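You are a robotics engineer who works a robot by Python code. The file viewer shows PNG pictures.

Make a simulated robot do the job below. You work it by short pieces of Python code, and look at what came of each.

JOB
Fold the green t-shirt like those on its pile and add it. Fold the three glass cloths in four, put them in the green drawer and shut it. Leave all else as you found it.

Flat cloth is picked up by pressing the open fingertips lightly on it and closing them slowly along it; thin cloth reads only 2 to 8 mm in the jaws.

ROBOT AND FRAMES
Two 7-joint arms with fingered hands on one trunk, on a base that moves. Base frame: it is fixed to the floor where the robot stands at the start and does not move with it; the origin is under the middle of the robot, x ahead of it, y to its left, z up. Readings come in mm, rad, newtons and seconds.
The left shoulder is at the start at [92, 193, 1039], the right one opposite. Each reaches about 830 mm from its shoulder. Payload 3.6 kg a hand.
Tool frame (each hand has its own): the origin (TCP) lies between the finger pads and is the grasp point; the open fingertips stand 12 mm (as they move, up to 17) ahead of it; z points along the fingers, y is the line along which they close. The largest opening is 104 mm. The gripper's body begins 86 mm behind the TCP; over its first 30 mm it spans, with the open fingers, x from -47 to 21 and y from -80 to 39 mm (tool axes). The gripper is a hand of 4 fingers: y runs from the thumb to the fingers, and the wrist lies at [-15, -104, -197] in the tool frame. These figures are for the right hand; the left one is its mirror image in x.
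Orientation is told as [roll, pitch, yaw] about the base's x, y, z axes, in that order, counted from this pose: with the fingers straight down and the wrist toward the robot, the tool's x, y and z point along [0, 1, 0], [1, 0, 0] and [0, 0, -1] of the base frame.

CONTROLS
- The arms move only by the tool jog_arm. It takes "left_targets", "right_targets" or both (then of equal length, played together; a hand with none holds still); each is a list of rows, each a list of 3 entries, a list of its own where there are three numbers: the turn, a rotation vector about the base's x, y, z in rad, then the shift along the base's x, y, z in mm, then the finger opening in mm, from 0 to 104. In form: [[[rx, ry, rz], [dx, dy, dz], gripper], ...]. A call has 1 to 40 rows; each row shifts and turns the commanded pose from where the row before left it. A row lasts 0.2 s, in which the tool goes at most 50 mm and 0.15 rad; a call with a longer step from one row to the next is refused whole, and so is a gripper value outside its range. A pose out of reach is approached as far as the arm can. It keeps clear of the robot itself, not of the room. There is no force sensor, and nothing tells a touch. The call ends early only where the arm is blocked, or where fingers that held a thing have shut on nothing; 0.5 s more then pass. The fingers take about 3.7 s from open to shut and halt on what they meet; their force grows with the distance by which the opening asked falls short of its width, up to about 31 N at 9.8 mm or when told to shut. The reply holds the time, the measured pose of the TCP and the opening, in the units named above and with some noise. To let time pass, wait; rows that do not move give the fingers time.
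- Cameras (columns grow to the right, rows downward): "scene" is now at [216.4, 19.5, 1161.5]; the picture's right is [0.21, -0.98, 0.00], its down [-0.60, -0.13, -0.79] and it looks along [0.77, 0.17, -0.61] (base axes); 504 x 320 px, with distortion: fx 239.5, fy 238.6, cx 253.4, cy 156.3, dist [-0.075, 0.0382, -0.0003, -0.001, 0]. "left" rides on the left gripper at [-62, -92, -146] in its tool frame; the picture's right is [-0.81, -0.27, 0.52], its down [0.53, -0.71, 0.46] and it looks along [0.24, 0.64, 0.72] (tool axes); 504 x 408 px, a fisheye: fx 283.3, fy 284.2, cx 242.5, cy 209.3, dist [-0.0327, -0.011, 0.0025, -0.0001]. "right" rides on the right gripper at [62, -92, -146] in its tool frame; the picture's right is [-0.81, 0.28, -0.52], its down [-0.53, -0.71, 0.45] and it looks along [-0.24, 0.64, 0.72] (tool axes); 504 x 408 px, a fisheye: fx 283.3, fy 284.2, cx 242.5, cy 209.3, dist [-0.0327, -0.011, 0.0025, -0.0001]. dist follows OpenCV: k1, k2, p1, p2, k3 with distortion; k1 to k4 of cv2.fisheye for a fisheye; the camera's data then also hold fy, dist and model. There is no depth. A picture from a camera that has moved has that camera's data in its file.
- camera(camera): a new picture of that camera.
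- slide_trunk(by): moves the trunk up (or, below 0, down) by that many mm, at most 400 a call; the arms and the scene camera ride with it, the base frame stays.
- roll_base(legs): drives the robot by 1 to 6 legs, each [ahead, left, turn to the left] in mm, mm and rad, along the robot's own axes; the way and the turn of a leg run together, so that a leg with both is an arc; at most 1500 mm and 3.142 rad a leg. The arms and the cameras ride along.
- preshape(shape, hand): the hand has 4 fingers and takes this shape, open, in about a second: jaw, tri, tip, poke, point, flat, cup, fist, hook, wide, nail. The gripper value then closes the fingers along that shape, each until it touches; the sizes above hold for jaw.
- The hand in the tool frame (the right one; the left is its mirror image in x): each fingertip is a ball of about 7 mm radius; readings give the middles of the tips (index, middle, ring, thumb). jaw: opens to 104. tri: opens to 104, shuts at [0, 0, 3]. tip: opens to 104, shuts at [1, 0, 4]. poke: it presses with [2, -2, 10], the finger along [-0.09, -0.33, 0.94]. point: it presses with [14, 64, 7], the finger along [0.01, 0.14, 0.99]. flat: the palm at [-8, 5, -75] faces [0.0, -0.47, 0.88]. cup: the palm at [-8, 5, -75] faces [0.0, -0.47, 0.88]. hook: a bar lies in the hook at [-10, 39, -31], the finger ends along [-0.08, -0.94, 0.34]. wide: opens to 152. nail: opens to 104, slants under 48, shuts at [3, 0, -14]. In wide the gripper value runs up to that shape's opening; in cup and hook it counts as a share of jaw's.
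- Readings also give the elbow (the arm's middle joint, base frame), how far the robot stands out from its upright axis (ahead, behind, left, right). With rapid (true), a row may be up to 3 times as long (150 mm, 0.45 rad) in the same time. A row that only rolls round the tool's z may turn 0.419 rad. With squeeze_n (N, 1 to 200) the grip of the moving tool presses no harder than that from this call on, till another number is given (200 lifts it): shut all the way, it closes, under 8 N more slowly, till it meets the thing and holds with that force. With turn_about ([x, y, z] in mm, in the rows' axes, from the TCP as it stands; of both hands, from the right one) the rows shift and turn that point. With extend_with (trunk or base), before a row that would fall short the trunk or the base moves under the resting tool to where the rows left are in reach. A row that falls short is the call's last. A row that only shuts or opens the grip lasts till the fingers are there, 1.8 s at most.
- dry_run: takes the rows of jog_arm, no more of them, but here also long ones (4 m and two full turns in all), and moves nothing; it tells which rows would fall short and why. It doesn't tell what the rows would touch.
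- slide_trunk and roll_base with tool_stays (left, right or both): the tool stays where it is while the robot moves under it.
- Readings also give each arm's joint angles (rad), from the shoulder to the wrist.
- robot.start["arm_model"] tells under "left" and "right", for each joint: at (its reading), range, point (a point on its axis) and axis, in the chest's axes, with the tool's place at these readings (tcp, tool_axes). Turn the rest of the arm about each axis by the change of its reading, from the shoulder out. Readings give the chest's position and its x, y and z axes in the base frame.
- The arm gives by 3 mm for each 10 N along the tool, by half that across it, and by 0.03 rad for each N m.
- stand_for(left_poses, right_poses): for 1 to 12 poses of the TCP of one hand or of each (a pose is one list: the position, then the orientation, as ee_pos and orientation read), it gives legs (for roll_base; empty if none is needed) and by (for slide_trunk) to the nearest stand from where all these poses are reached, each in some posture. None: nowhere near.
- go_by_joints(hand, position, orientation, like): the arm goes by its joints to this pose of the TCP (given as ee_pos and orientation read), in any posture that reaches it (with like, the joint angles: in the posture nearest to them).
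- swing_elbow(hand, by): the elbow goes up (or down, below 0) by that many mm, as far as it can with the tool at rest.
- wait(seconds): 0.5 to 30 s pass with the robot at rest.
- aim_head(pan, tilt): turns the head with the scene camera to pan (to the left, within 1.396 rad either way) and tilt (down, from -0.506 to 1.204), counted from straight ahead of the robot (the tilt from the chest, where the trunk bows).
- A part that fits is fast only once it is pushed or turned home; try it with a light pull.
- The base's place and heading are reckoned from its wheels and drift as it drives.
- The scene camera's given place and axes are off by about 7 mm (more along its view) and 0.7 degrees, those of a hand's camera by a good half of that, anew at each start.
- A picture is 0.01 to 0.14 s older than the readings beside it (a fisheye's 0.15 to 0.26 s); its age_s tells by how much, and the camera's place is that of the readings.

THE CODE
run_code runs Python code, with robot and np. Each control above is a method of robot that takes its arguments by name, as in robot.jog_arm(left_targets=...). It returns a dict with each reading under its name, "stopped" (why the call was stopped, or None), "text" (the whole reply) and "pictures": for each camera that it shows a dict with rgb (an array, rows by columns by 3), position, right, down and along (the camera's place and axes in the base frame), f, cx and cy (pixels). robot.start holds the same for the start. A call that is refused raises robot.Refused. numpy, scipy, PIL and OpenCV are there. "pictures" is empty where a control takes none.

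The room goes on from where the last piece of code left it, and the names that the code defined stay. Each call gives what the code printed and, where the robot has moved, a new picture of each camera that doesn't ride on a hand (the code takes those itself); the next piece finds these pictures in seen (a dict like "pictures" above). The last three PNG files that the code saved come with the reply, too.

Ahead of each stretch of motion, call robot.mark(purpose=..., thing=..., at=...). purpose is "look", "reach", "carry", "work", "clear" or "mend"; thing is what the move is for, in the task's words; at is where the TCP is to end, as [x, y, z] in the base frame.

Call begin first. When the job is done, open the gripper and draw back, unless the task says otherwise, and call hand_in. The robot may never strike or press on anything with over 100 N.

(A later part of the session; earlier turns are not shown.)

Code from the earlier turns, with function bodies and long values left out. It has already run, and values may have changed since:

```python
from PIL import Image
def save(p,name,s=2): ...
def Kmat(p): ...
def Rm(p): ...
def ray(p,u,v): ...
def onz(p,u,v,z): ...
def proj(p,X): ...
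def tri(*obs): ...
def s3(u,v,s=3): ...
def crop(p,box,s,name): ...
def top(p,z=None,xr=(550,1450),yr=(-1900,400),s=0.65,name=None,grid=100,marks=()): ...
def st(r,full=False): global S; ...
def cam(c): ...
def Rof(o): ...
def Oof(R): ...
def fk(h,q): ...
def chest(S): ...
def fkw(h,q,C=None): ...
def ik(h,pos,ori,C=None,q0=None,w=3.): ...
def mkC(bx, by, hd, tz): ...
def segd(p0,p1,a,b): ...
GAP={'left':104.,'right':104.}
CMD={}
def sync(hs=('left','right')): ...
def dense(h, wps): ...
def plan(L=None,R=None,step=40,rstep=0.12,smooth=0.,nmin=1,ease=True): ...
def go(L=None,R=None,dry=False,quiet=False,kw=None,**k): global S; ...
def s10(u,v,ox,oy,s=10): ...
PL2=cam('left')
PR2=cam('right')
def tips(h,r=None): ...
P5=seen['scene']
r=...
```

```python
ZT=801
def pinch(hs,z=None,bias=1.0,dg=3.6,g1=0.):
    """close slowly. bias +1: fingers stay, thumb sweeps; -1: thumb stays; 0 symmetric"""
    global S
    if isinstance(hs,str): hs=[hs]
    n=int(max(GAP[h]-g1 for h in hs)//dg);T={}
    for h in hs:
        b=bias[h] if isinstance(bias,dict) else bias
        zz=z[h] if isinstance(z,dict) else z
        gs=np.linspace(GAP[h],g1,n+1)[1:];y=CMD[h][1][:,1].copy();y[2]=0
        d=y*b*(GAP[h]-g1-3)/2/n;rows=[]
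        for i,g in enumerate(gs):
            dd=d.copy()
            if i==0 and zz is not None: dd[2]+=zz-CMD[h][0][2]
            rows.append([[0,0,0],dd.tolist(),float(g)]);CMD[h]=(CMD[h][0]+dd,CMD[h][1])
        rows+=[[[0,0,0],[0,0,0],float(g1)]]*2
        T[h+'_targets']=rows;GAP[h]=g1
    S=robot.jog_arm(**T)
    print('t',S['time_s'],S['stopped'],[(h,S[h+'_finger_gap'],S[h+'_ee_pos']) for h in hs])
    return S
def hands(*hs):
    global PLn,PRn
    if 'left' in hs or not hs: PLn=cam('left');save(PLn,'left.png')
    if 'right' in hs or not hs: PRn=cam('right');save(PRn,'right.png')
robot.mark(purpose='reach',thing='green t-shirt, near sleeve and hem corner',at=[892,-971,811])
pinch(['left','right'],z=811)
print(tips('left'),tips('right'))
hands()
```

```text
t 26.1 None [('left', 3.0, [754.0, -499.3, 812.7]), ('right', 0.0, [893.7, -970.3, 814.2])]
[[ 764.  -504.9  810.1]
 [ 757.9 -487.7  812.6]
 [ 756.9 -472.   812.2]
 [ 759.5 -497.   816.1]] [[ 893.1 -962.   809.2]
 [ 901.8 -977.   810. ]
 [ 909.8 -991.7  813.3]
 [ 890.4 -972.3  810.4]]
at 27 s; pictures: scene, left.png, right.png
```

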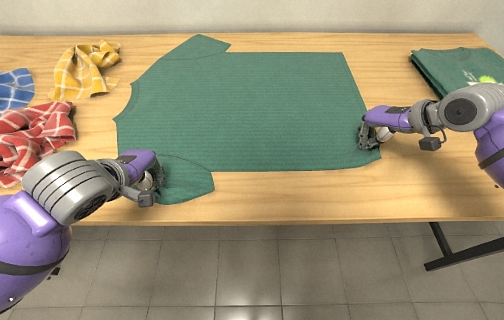

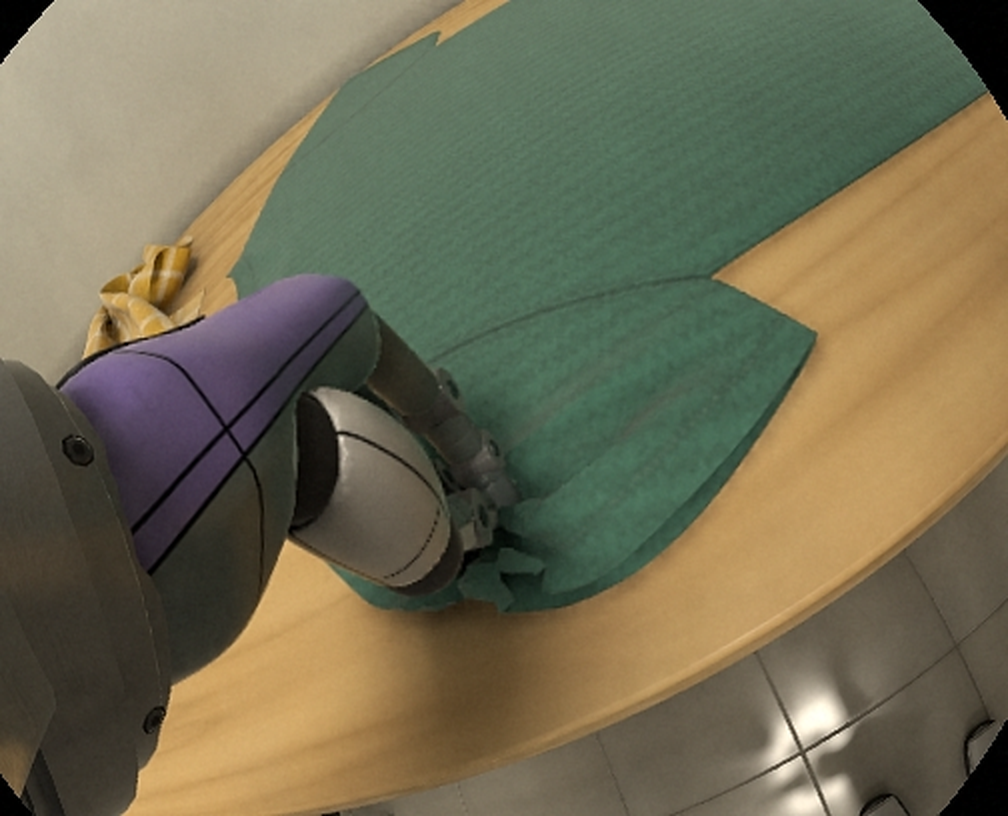

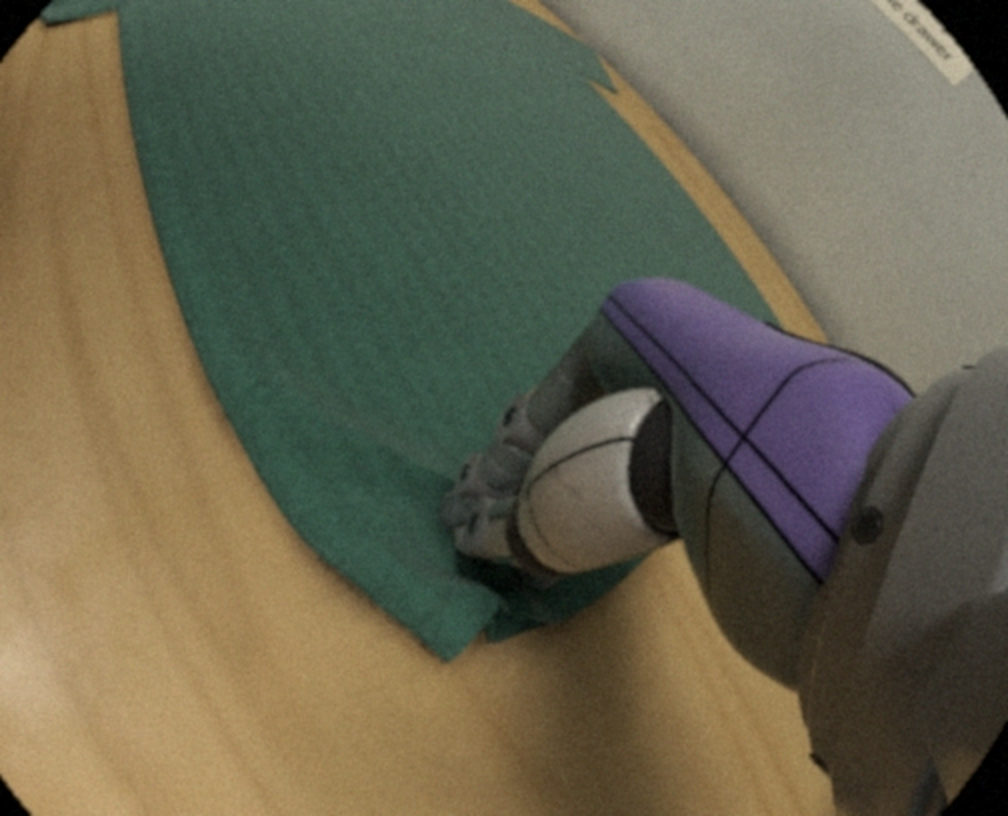

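```python
robot.mark(purpose='work',thing='green t-shirt, near side fold',at=[1025,-965,820])
r=go(L=[([775,-497,870],)],R=[([903,-970,850],)],step=20)
hands()
```

```text
t 28.0 rows 5 err {'left': [0.6, -0.1, 0.0], 'right': [1.0, 0.4, 0.2]} gaps 0.0 0.0
at 28 s; pictures: scene, left.png, right.png
```

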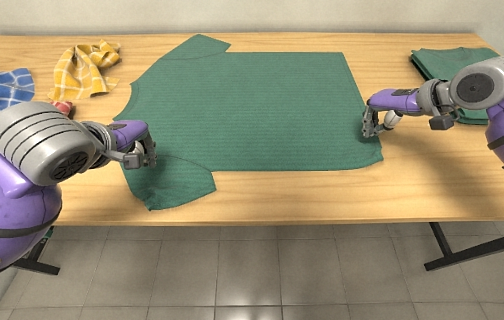

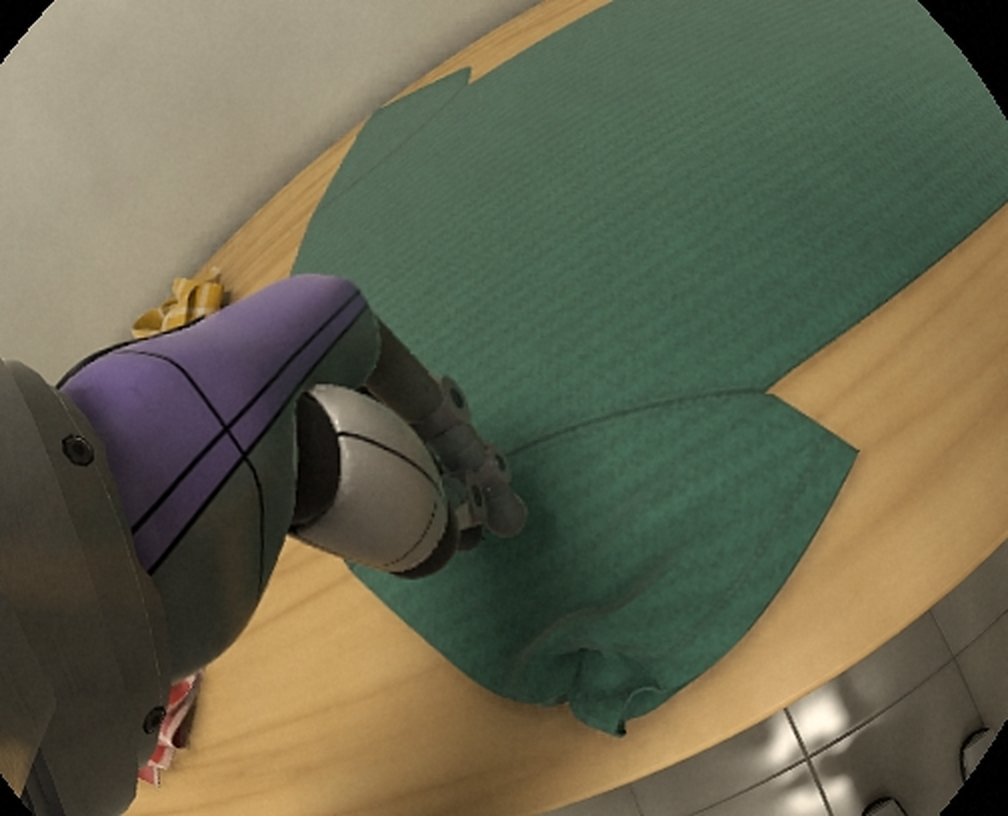

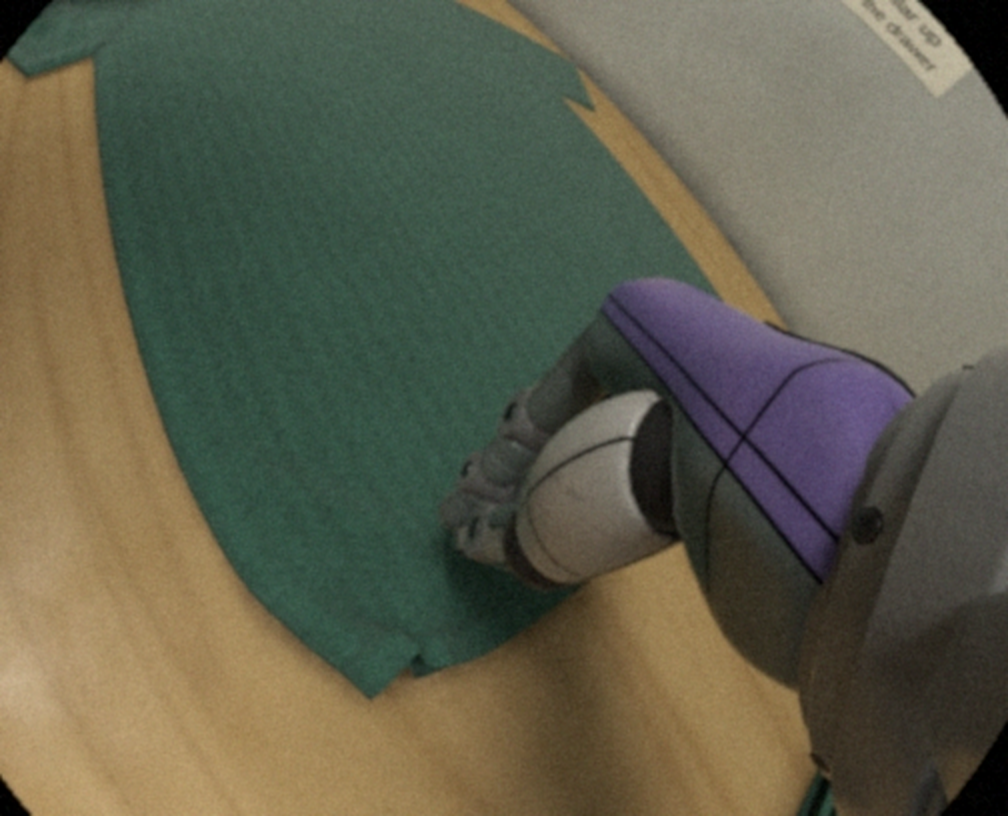

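```python
print(S['left_fingertips'],S['right_fingertips'])
def enh(im,name):
    a=im.astype(float);g=a.mean(2,keepdims=True);a=np.clip((a/255)**0.7*255*1.25,0,255);Image.fromarray(a.astype(np.uint8)).save(name)
top(PLn,name='t0.png',xr=(660,860),yr=(-650,-400),s=4,grid=20,marks=[(764,-505),(758,-488),(759.5,-497),(701,-502)]);
top(PRn,name='t1.png',xr=(800,1000),yr=(-1070,-820),s=4,grid=20,marks=[(893,-962),(902,-977),(853,-1005)]);
```

```text
[[-6.0, 0.7, 1.1], [11.5, 3.8, 2.3], [26.7, 2.9, 0.1], [1.0, 13.0, -6.0]] [[6.7, 3.5, 3.8], [-11.9, 1.8, 3.6], [-27.3, 2.7, 1.0], [-1.2, 0.9, 0.7]]
at 28 s; pictures: t0.png, t1.png
```

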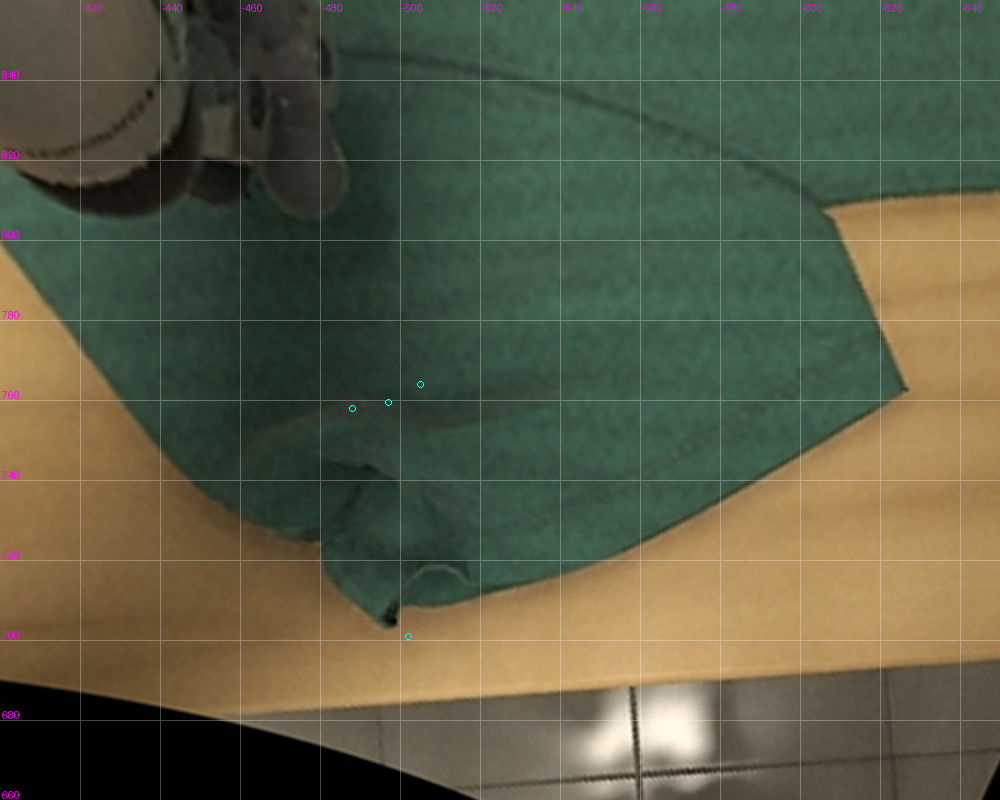

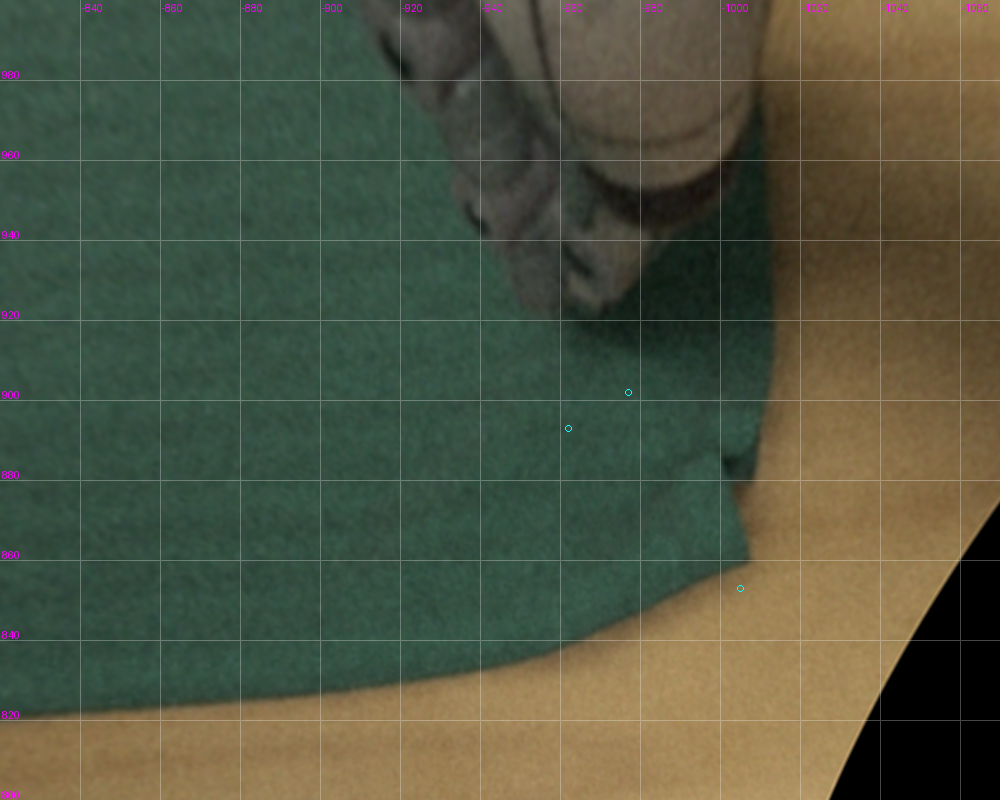

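```python
robot.mark(purpose='mend',thing='green t-shirt, near sleeve and hem corner',at=[905,-962,812])
r=go(L=[([772,-507,850],None,80)],R=[([905,-960,840],None,80)],nmin=12)
r=go(L=[([772,-507,812],None,80)],R=[([905,-960,812.5],None,80)],step=15)
print(tips('left'),tips('right'))
Q=[cam('left')];QR=[cam('right')]
for g in (45,20):
    pinch(['left','right'],bias=0,g1=g);Q.append(cam('left'));QR.append(cam('right'));print(tips('left'),tips('right'))
def strip(Q,name,box=(170,180,400,400),s=2,gam=0.7):
    ims=[np.array(Image.fromarray(q['rgb']).crop(box).resize(((box[2]-box[0])*s,(box[3]-box[1])*s),Image.BICUBIC)) for q in Q]
    a=np.hstack(ims).astype(float);Image.fromarray(np.clip((a/255)**gam*280,0,255).astype(np.uint8)).save(name)
strip(Q,'left.png');strip(QR,'right.png',box=(120,180,350,400))
```

```text
t 30.8 rows 12 err {'left': [0.4, 0.0, 0.1], 'right': [0.6, 0.4, 0.2]} gaps 82.2 83.0
t 32.1 rows 4 err {'left': [0.6, 0.0, 1.6], 'right': [0.8, 0.3, 1.6]} gaps 80.8 83.5
[[ 819.1 -510.2  810.2]
 [ 818.6 -493.4  809.3]
 [ 815.6 -475.9  813.9]
 [ 726.  -509.8  810.1]] [[ 937.4 -924.8  809.1]
 [ 949.4 -938.4  809.2]
 [ 957.1 -953.2  814.3]
 [ 869.7 -990.1  810. ]]
t 39.5 None [('left', 35.0, [772.4, -507.0, 812.5]), ('right', 24.8, [905.7, -959.5, 813.6])]
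[[ 793.1 -510.8  809.7]
 [ 797.5 -493.8  809.7]
 [ 794.5 -476.8  812.3]
 [ 758.8 -509.3  812.5]] [[ 915.8 -943.2  810.2]
 [ 928.7 -954.6  810.6]
 [ 934.3 -971.4  812.7]
 [ 893.2 -970.8  811.3]]
t 42.3 None [('left', 16.5, [772.5, -507.1, 813.3]), ('right', 17.5, [905.7, -959.3, 813.6])]
[[ 787.8 -511.7  809.4]
 [ 788.3 -494.8  809.6]
 [ 781.1 -478.2  812.2]
 [ 759.6 -508.3  811.7]] [[ 913.9 -946.3  810.9]
 [ 924.9 -957.7  809.3]
 [ 931.5 -973.8  812.9]
 [ 896.5 -967.9  811.3]]
at 42 s; pictures: scene, left.png, right.png
```

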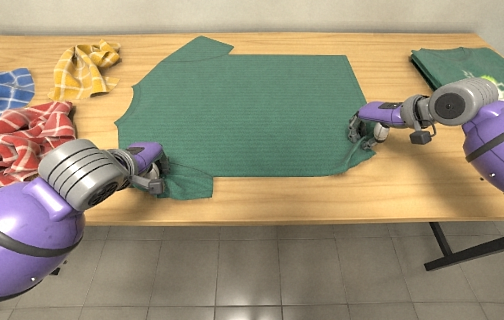

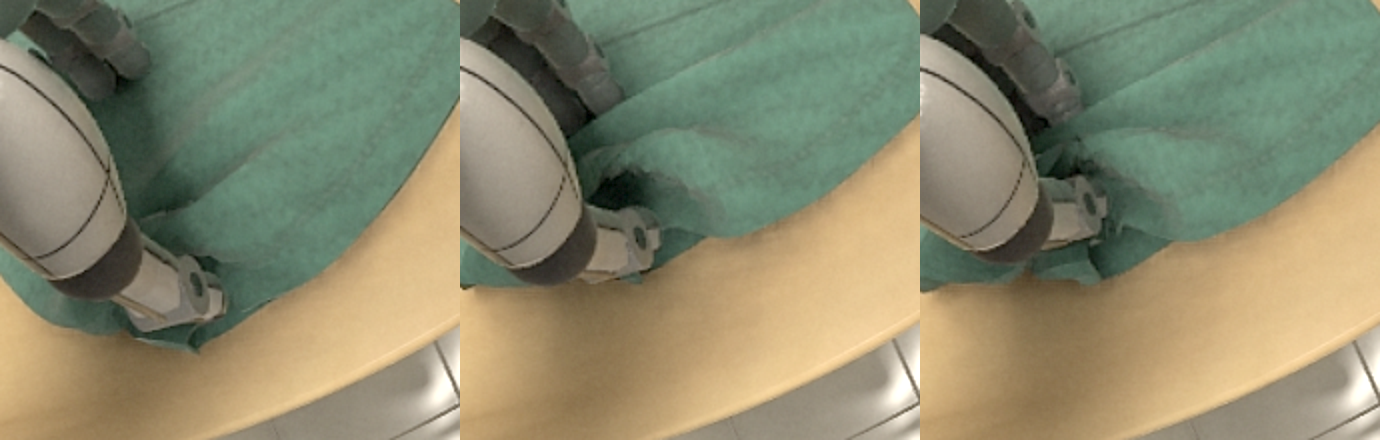

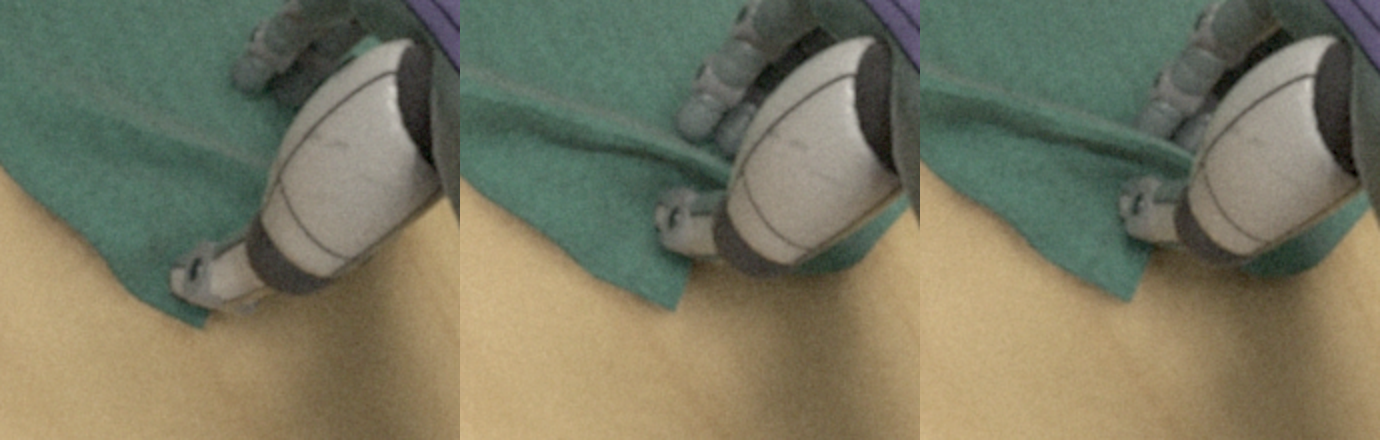

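```python
Q=[];QR=[]
S=robot.jog_arm(left_targets=[[[0,0,0],[0,0,0],g] for g in (14,8,0,0)],right_targets=[[[0,0,0],[0,0,0],g] for g in (14,8,0,0)],squeeze_n=15);GAP['left']=GAP['right']=0
print(S['time_s'],S['left_finger_gap'],S['right_finger_gap'],S['left_fingertips'],S['right_fingertips'])
Q.append(cam('left'));QR.append(cam('right'))
robot.mark(purpose='work',thing='green t-shirt, near side fold',at=[1000,-960,820])
r=go(L=[([780,-506,860],)],R=[([908,-960,845],)],step=15)
print(S['left_fingertips'],S['right_fingertips'])
Q.append(cam('left'));QR.append(cam('right'))
strip(Q,'left.png',s=3);strip(QR,'right.png',box=(120,180,350,400),s=3)
```

```text
43.9 10.8 11.8 [[-5.9, 11.2, 2.8], [9.8, 11.0, 1.7], [28.1, 8.5, 1.0], [-1.3, -4.9, 1.0]] [[4.9, 11.2, 3.1], [-10.9, 12.2, 3.5], [-28.4, 9.9, 1.0], [1.0, -6.1, 1.2]]
t 45.4 rows 5 err {'left': [0.6, -0.3, 0.6], 'right': [0.6, 0.8, 0.2]} gaps 9.0 9.5
[[-5.9, 10.6, 3.0], [11.1, 10.4, 4.0], [28.1, 6.3, 1.8], [-1.3, -4.9, 1.0]] [[6.1, 12.1, 3.0], [-10.8, 11.1, 3.1], [-27.8, 9.1, 1.6], [1.0, -6.1, 1.2]]
at 46 s; pictures: scene, left.png, right.png
```

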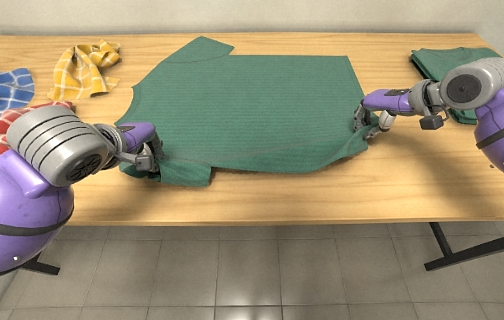

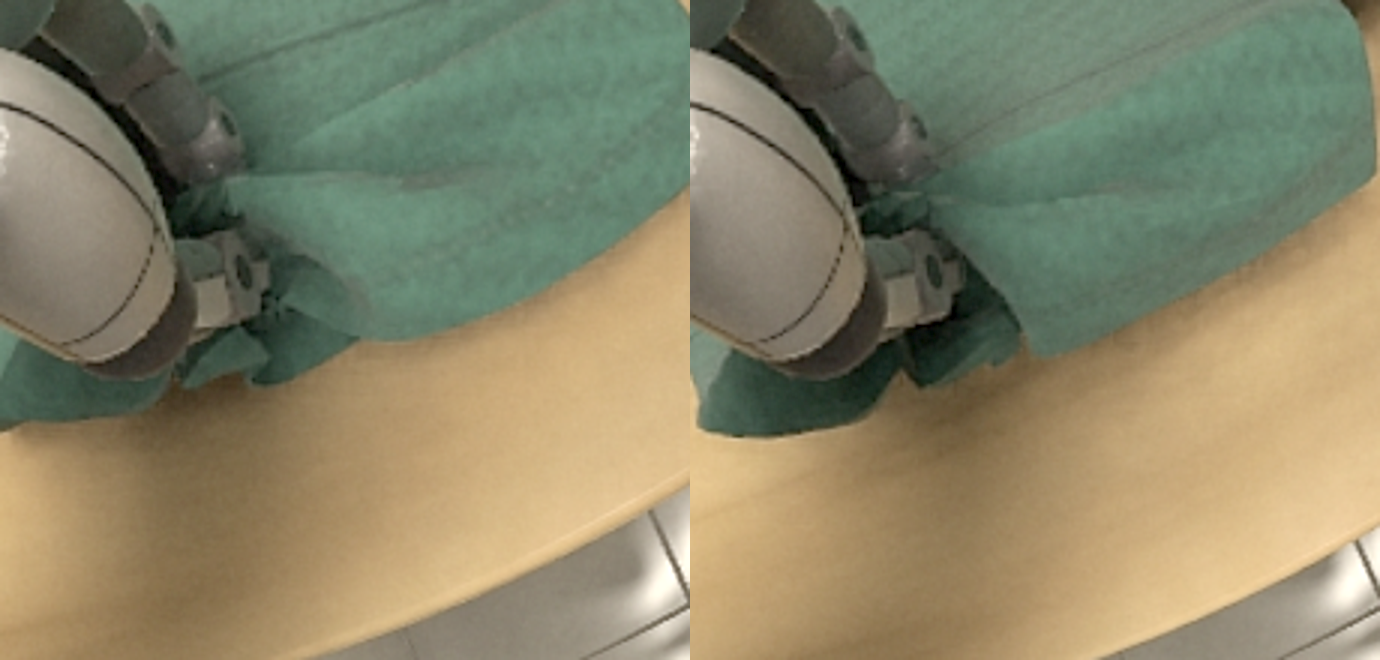

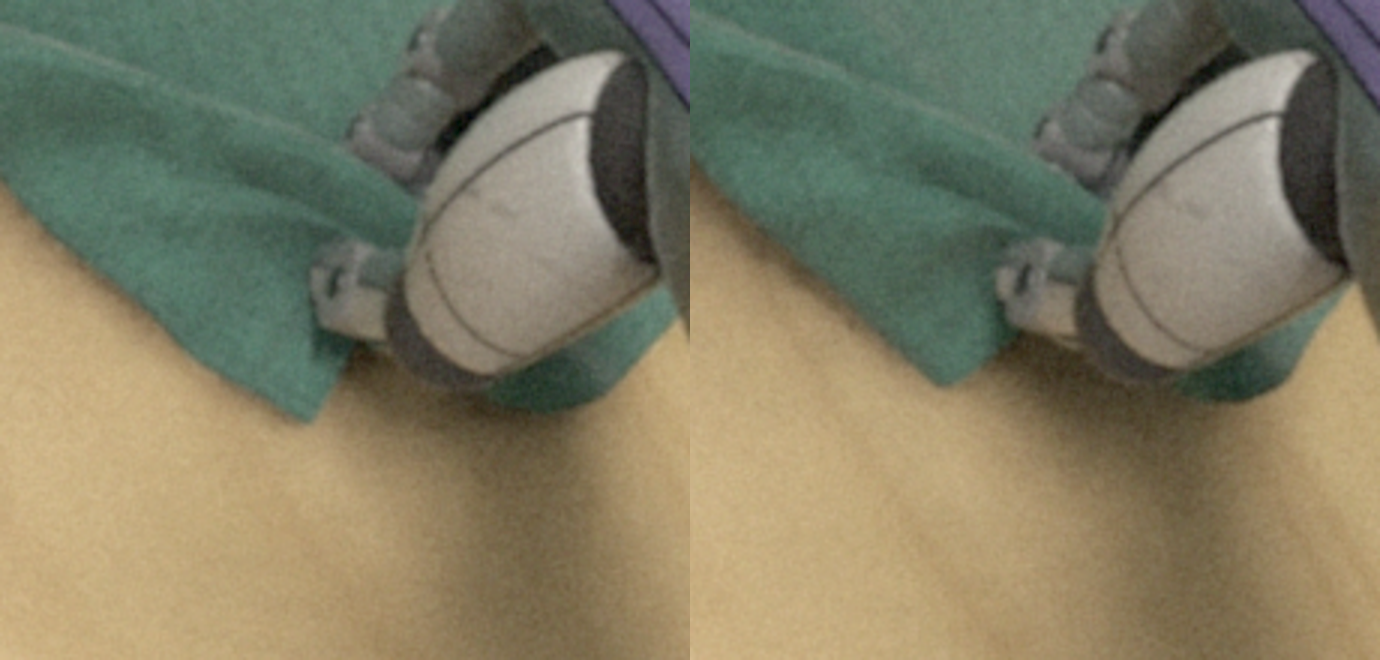

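```python
robot.mark(purpose='work',thing='green t-shirt, drawn within reach',at=[790,-967,845])
r=robot.roll_base(legs=[[-115,0,0.0]]);st(r);sync()
P=cam('scene');top(P,name='t0.png',xr=(600,1500),yr=(-1200,-100),s=1.2);hands('right')
```

```text
t 47.9 stopped None
left [666.1, -513.0, 860.6] [0.0, -0.003, 0.066] gap 9.0 q [0.737, 0.782, -0.374, 2.382, 0.461, -1.62, 0.77] elb [369.0, -326.0, 936.0]
right [794.2, -966.3, 845.2] [0.002, 0.002, 0.696] gap 9.5 q [1.117, 0.983, -0.616, 1.744, 1.222, -1.084, -0.176] elb [465.0, -1170.0, 1013.0]
base [241.5, -740.4, 0.061] out [600.0, 260.0, 480.0, 520.0] chest [296.0, -735.7, 1162.6] [0.8709, 0.0499, -0.4889] trunk [-386.0, 150.0]
at 48 s; pictures: scene, t0.png, right.png
```

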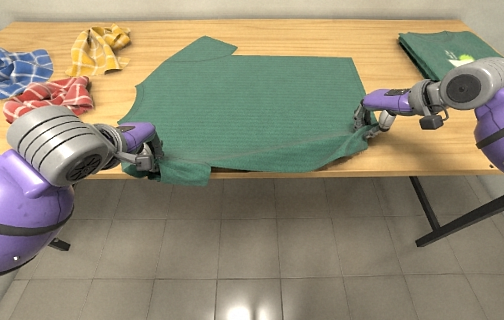

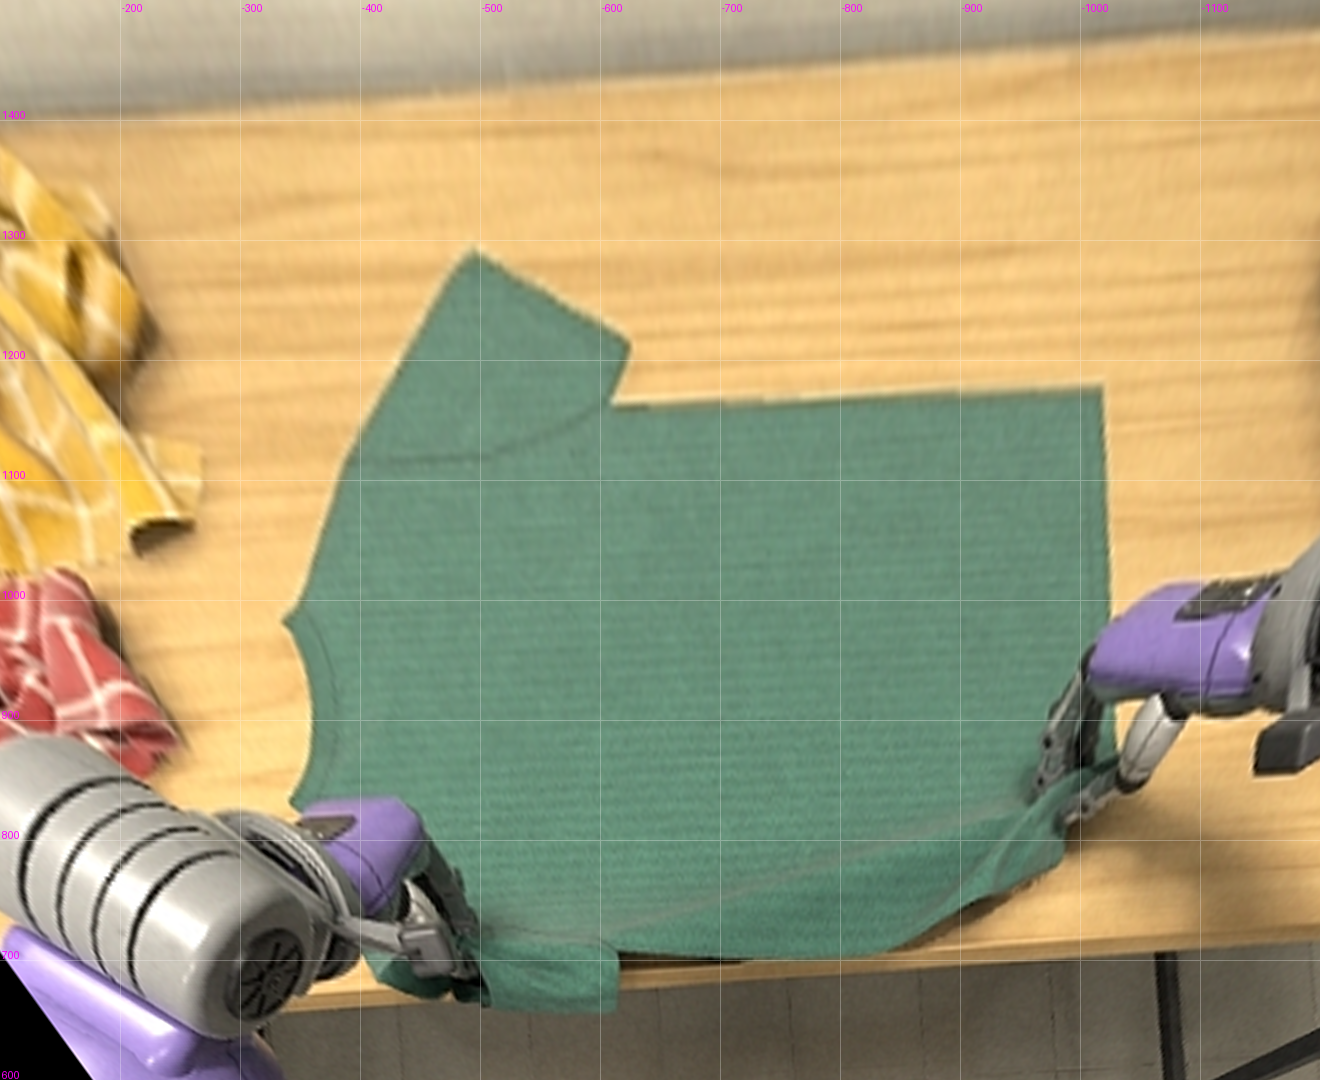

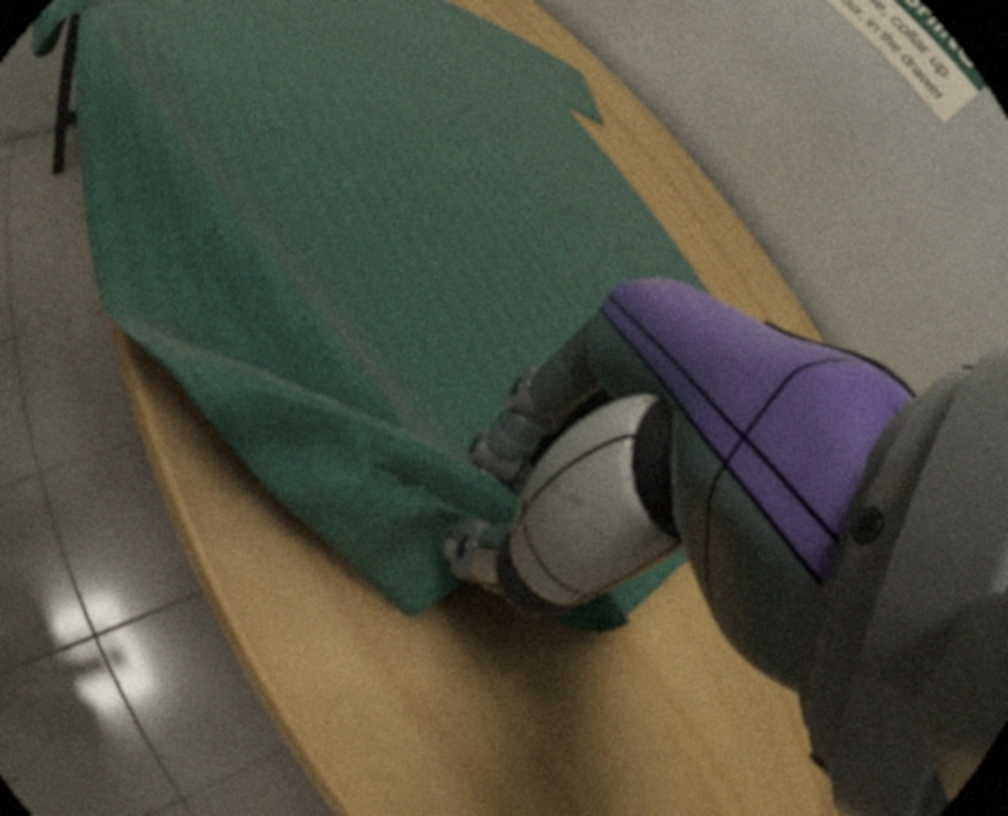

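```python
robot.mark(purpose='mend',thing='green t-shirt, near hem corner',at=[752,-1000,812])
def unpinch(hs,g1,bias=1.0,dg=5.,extra=None,dz=0.):
    """open while stroking. bias +1: fingers stay, thumb strokes out; -1: thumb stays"""
    global S
    if isinstance(hs,str): hs=[hs]
    T={};n=int(np.ceil((g1-8)/dg))
    for h in hs:
        g0=max(S[h+'_finger_gap'],GAP[h]);b=bias[h] if isinstance(bias,dict) else bias
        y=CMD[h][1][:,1].copy();y[2]=0;y/=np.linalg.norm(y)
        d=-y*b*(g1-g0)/2/n+np.array([0,0,dz/n])
        if extra is not None: d=d+np.array(extra[h] if isinstance(extra,dict) else extra)/n
        T[h+'_targets']=[[[0,0,0],d.tolist(),float(g)] for g in np.linspace(g0,g1,n+1)[1:]]
        CMD[h]=(CMD[h][0]+d*n,CMD[h][1]);GAP[h]=g1
    S=robot.jog_arm(**T)
    print('t',S['time_s'],S['stopped'],[(h,S[h+'_finger_gap'],S[h+'_ee_pos']) for h in hs])
go(R=[([790,-968,813],[0,-0.025,0.7],0)],step=15)
unpinch('right',96)
print(tips('right'))
hands('right')
```

```text
t 49.7 rows 4 err {'right': [0.1, 0.0, 0.8]} gaps 9.0 9.5
t 53.9 None [('right', 95.0, [757.6, -994.9, 812.9])]
[[  795.6  -955.    810.7]
 [  807.3  -966.8   810.2]
 [  818.5  -981.1   813. ]
 [  714.8 -1031.    809.6]]
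at 54 s; pictures: scene, right.png
```

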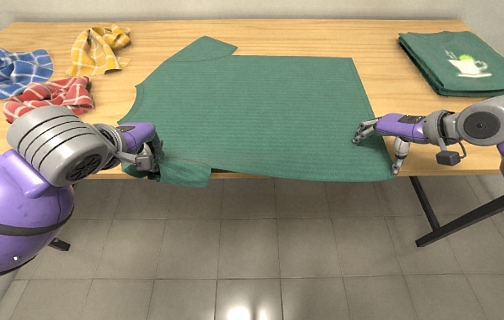

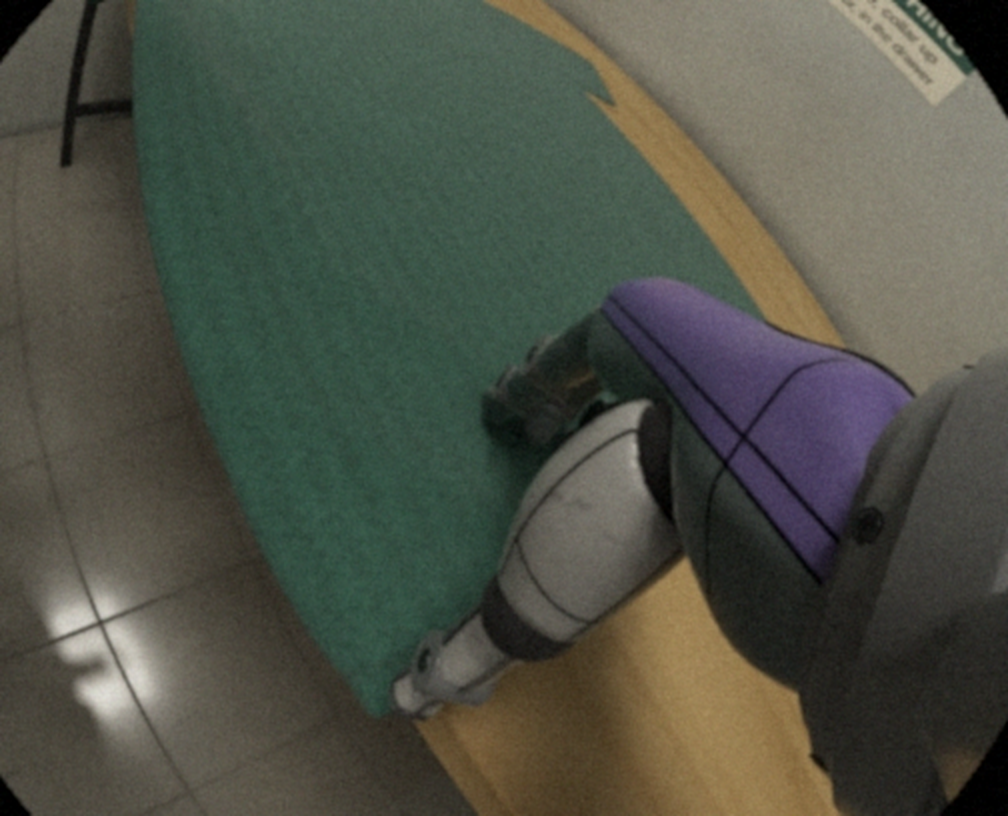

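```python
P=seen['scene'];crop(P,(300,120,430,200),8,'c1.png')
top(PRn,name='t0.png',xr=(640,840),yr=(-1100,-800),s=4,grid=20);
print(onz(PRn,*s3(372,716,2),800),onz(PRn,*s3(372,716,2),785))
```

```text
[  698.95177365 -1032.16839094   800.        ] [  704.11297649 -1034.36562221   785.        ]
at 54 s; pictures: c1.png, t0.png
```

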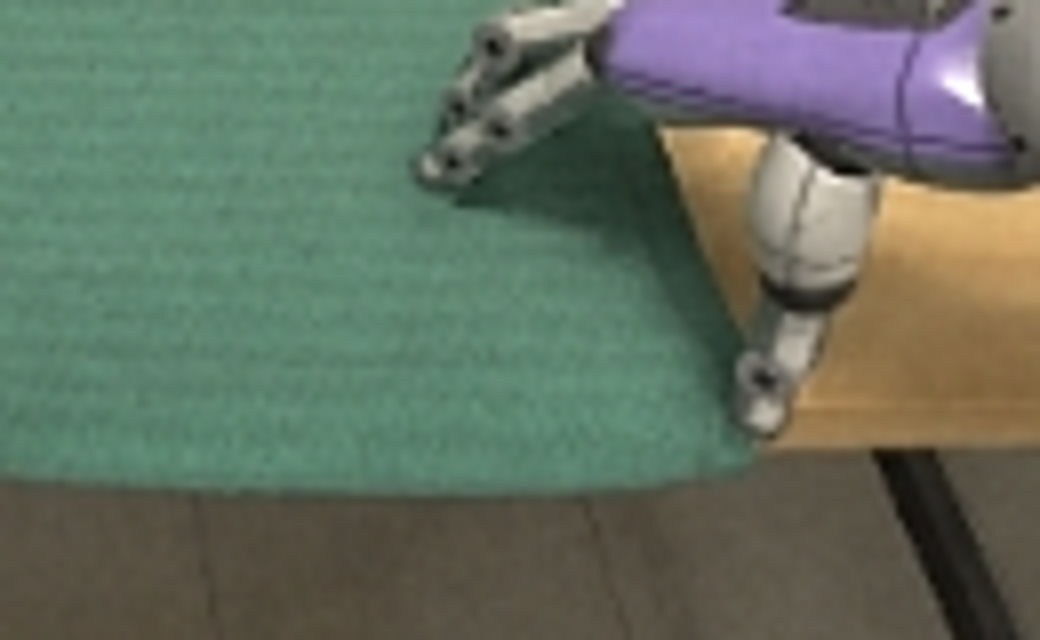

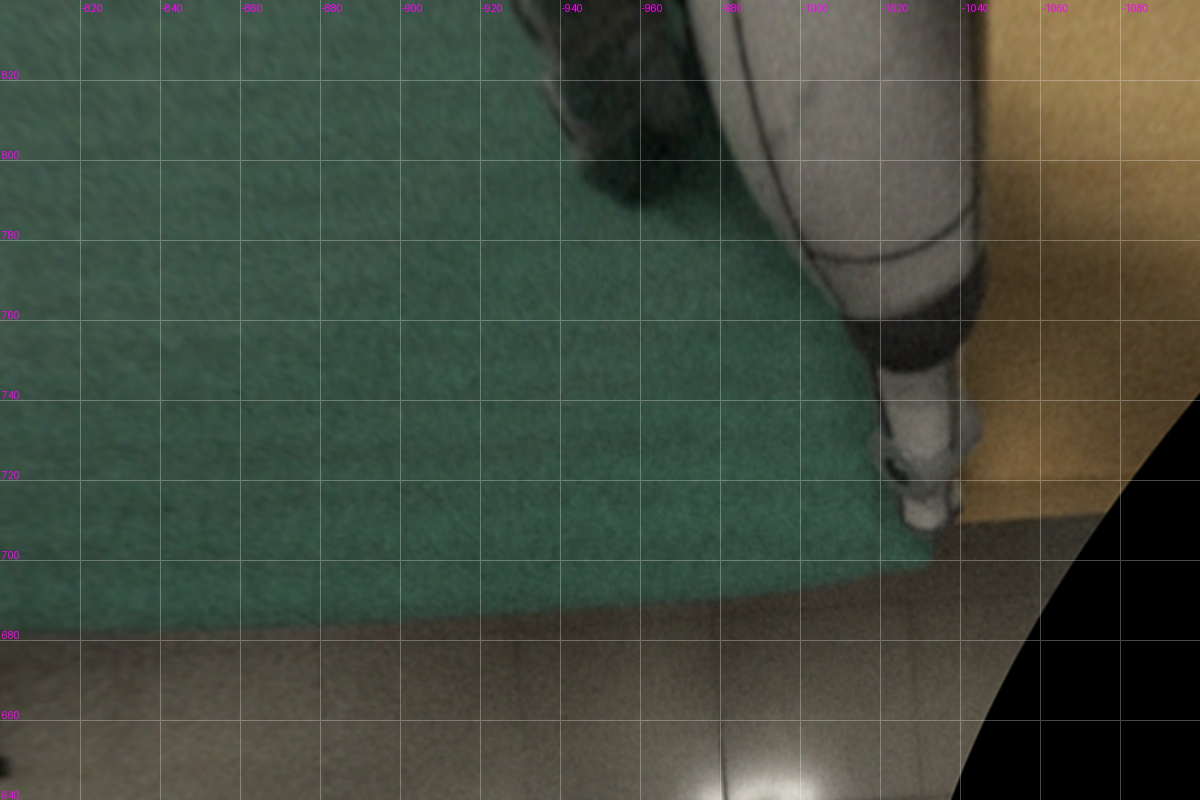

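```python
robot.mark(purpose='reach',thing='green t-shirt, near hem corner',at=[716,-1005,788])
W=[([745,-997,835],[0,-0.15,0.6],60),([690,-1003,825],[0,-0.7,0.3],46),([672,-1008,790],[0,-1.05,0.1],46)]
go(R=W,dry=True,smooth=1)
r=go(R=W,smooth=1,step=25,rstep=0.1);st(r)
print(tips('right'))
hands('right');crop(cam('scene'),(300,120,460,240),7,'c1.png')
```

```text
rows 11 every row is in reach
right fingertips at the last pose, as now bent (base frame): [[703.0, -998.0, 835.0], [705.0, -1015.0, 836.0], [704.0, -1032.0, 837.0], [647.0, -1010.0, 740.0]]
t 57.2 rows 13 err {'right': [0.7, 1.0, 0.0]} gaps 9.0 46.0
t 57.2 stopped None
left [666.3, -513.1, 860.4] [0.0, -0.003, 0.066] gap 9.0 q [0.738, 0.782, -0.374, 2.382, 0.461, -1.62, 0.77] elb [368.0, -326.0, 936.0]
right [672.7, -1007.0, 790.0] [-0.009, -1.051, 0.11] gap 46.0 q [-0.117, 0.318, 0.164, 1.906, 0.131, 0.394, 0.225] elb [181.0, -1037.0, 897.0]
base [241.1, -740.4, 0.061] out [490.0, 260.0, 480.0, 380.0] chest [296.3, -735.7, 1162.6] [0.8706, 0.0499, -0.4894] trunk [-386.0, 150.0]
[[  690.1  -999.    813.9]
 [  691.8 -1015.8   813.9]
 [  691.6 -1032.3   816.2]
 [  659.5 -1009.3   761.9]]
at 57 s; pictures: scene, right.png, c1.png
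```

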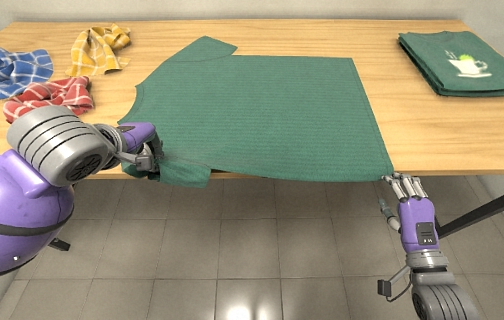

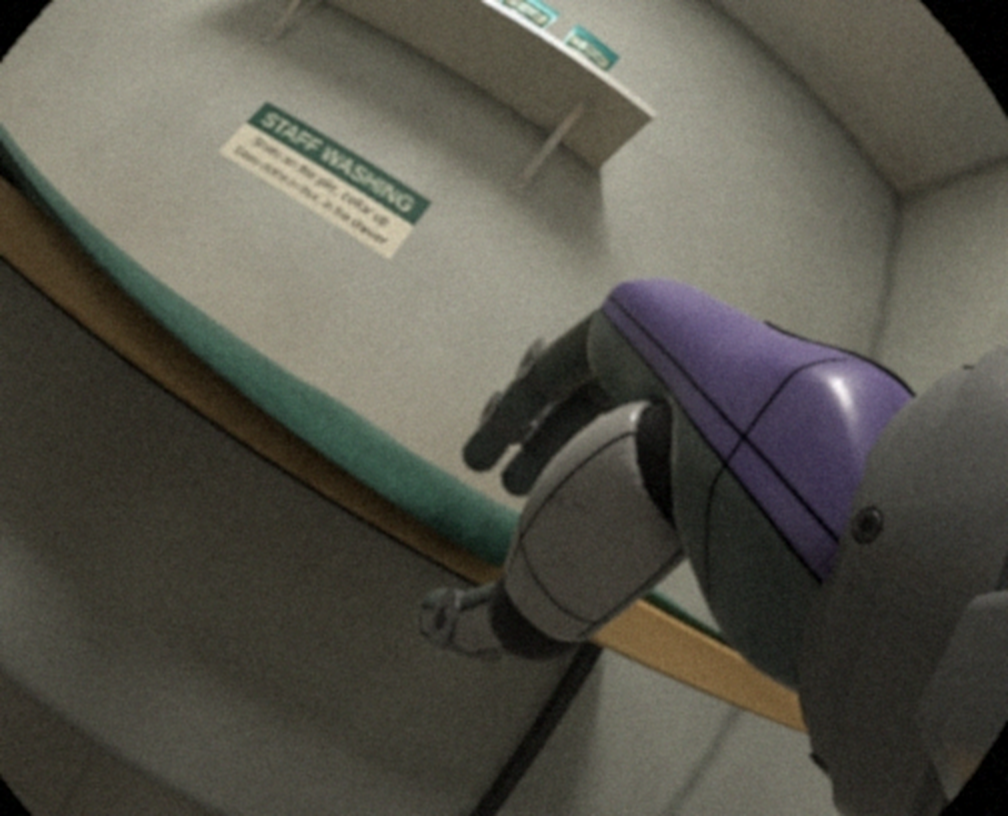

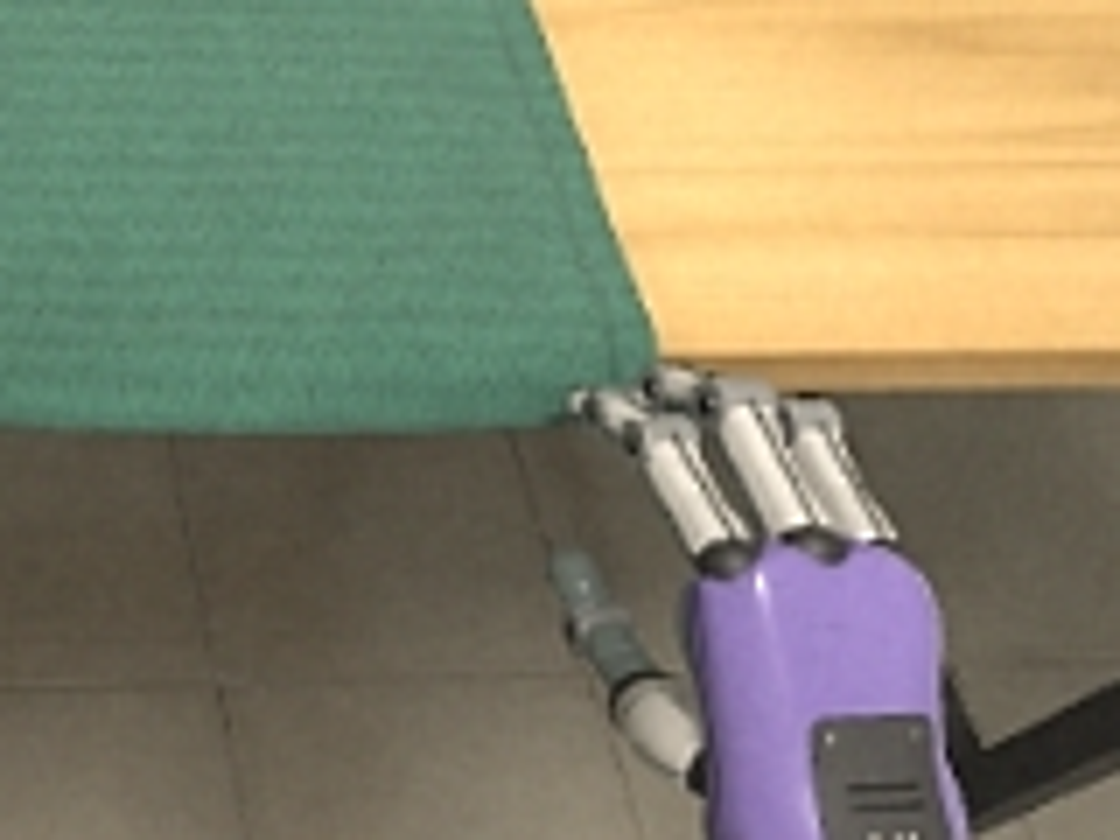

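```python
P=cam('scene')
def alongray(p,u,v,q,vt):
    d=ray(p,u,v);ts=np.linspace(60,600,2000);X=np.array(p['position'])+ts[:,None]*d;uv=proj(q,X);i=np.argmin(abs(uv[:,1]-vt));return X[i].round(1),uv[i].round(1)
print('cloth edge',alongray(PRn,*s3(495,565,2),P,120+424/7),alongray(PRn,*s3(400,503,2),P,120+432/7))
print('table lower edge',alongray(PRn,*s3(700,687,2),P,120+390/7),'upper',alongray(PRn,*s3(700,632,2),P,120+352/7))
print(PRn['position'])
```

```text
cloth edge (array([  704.7, -1025.5,   778.6]), array([388.1, 180.6])) (array([ 698. , -981.6,  780.9]), array([370.5, 181.7]))
table lower edge (array([  730.4, -1167.4,   770.1]), array([441.4, 175.7])) upper (array([  728.6, -1147. ,   795.8]), array([440. , 170.3]))
[ 495.5 -962.4  781.5]
at 57 s; pictures: none, as the robot has not moved
```

```python
go(R=[([721,-1000,789],None,46)],step=20)
n=10;p0=CMD['right'][0].copy();p1=np.array([707,-1000,804.])
S=robot.jog_arm(right_targets=[[[0,0,0],((p1-p0)/n).tolist(),float(g)] for g in np.linspace(46,0,n+1)[1:]]+[[[0,0,0],[0,0,0],0]],squeeze_n=15)
CMD['right']=(p1,CMD['right'][1]);GAP['right']=0
print(S['right_finger_gap'],S['right_fingertips'],tips('right'))
hands('right');crop(cam('scene'),(300,120,460,240),7,'c1.png')
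```

```text
t 58.6 rows 4 err {'right': [1.0, 0.9, -0.1]} gaps 9.0 46.0
9.5 [[5.9, 11.3, 3.5], [-10.5, 10.8, 3.1], [-26.7, 6.5, 0.1], [1.6, -4.4, 0.1]] [[  715.6  -992.3   811.7]
 [  716.7 -1008.7   811.5]
 [  713.6 -1025.3   809.3]
 [  705.3  -997.7   799.8]]
at 61 s; pictures: scene, right.png, c1.png
```

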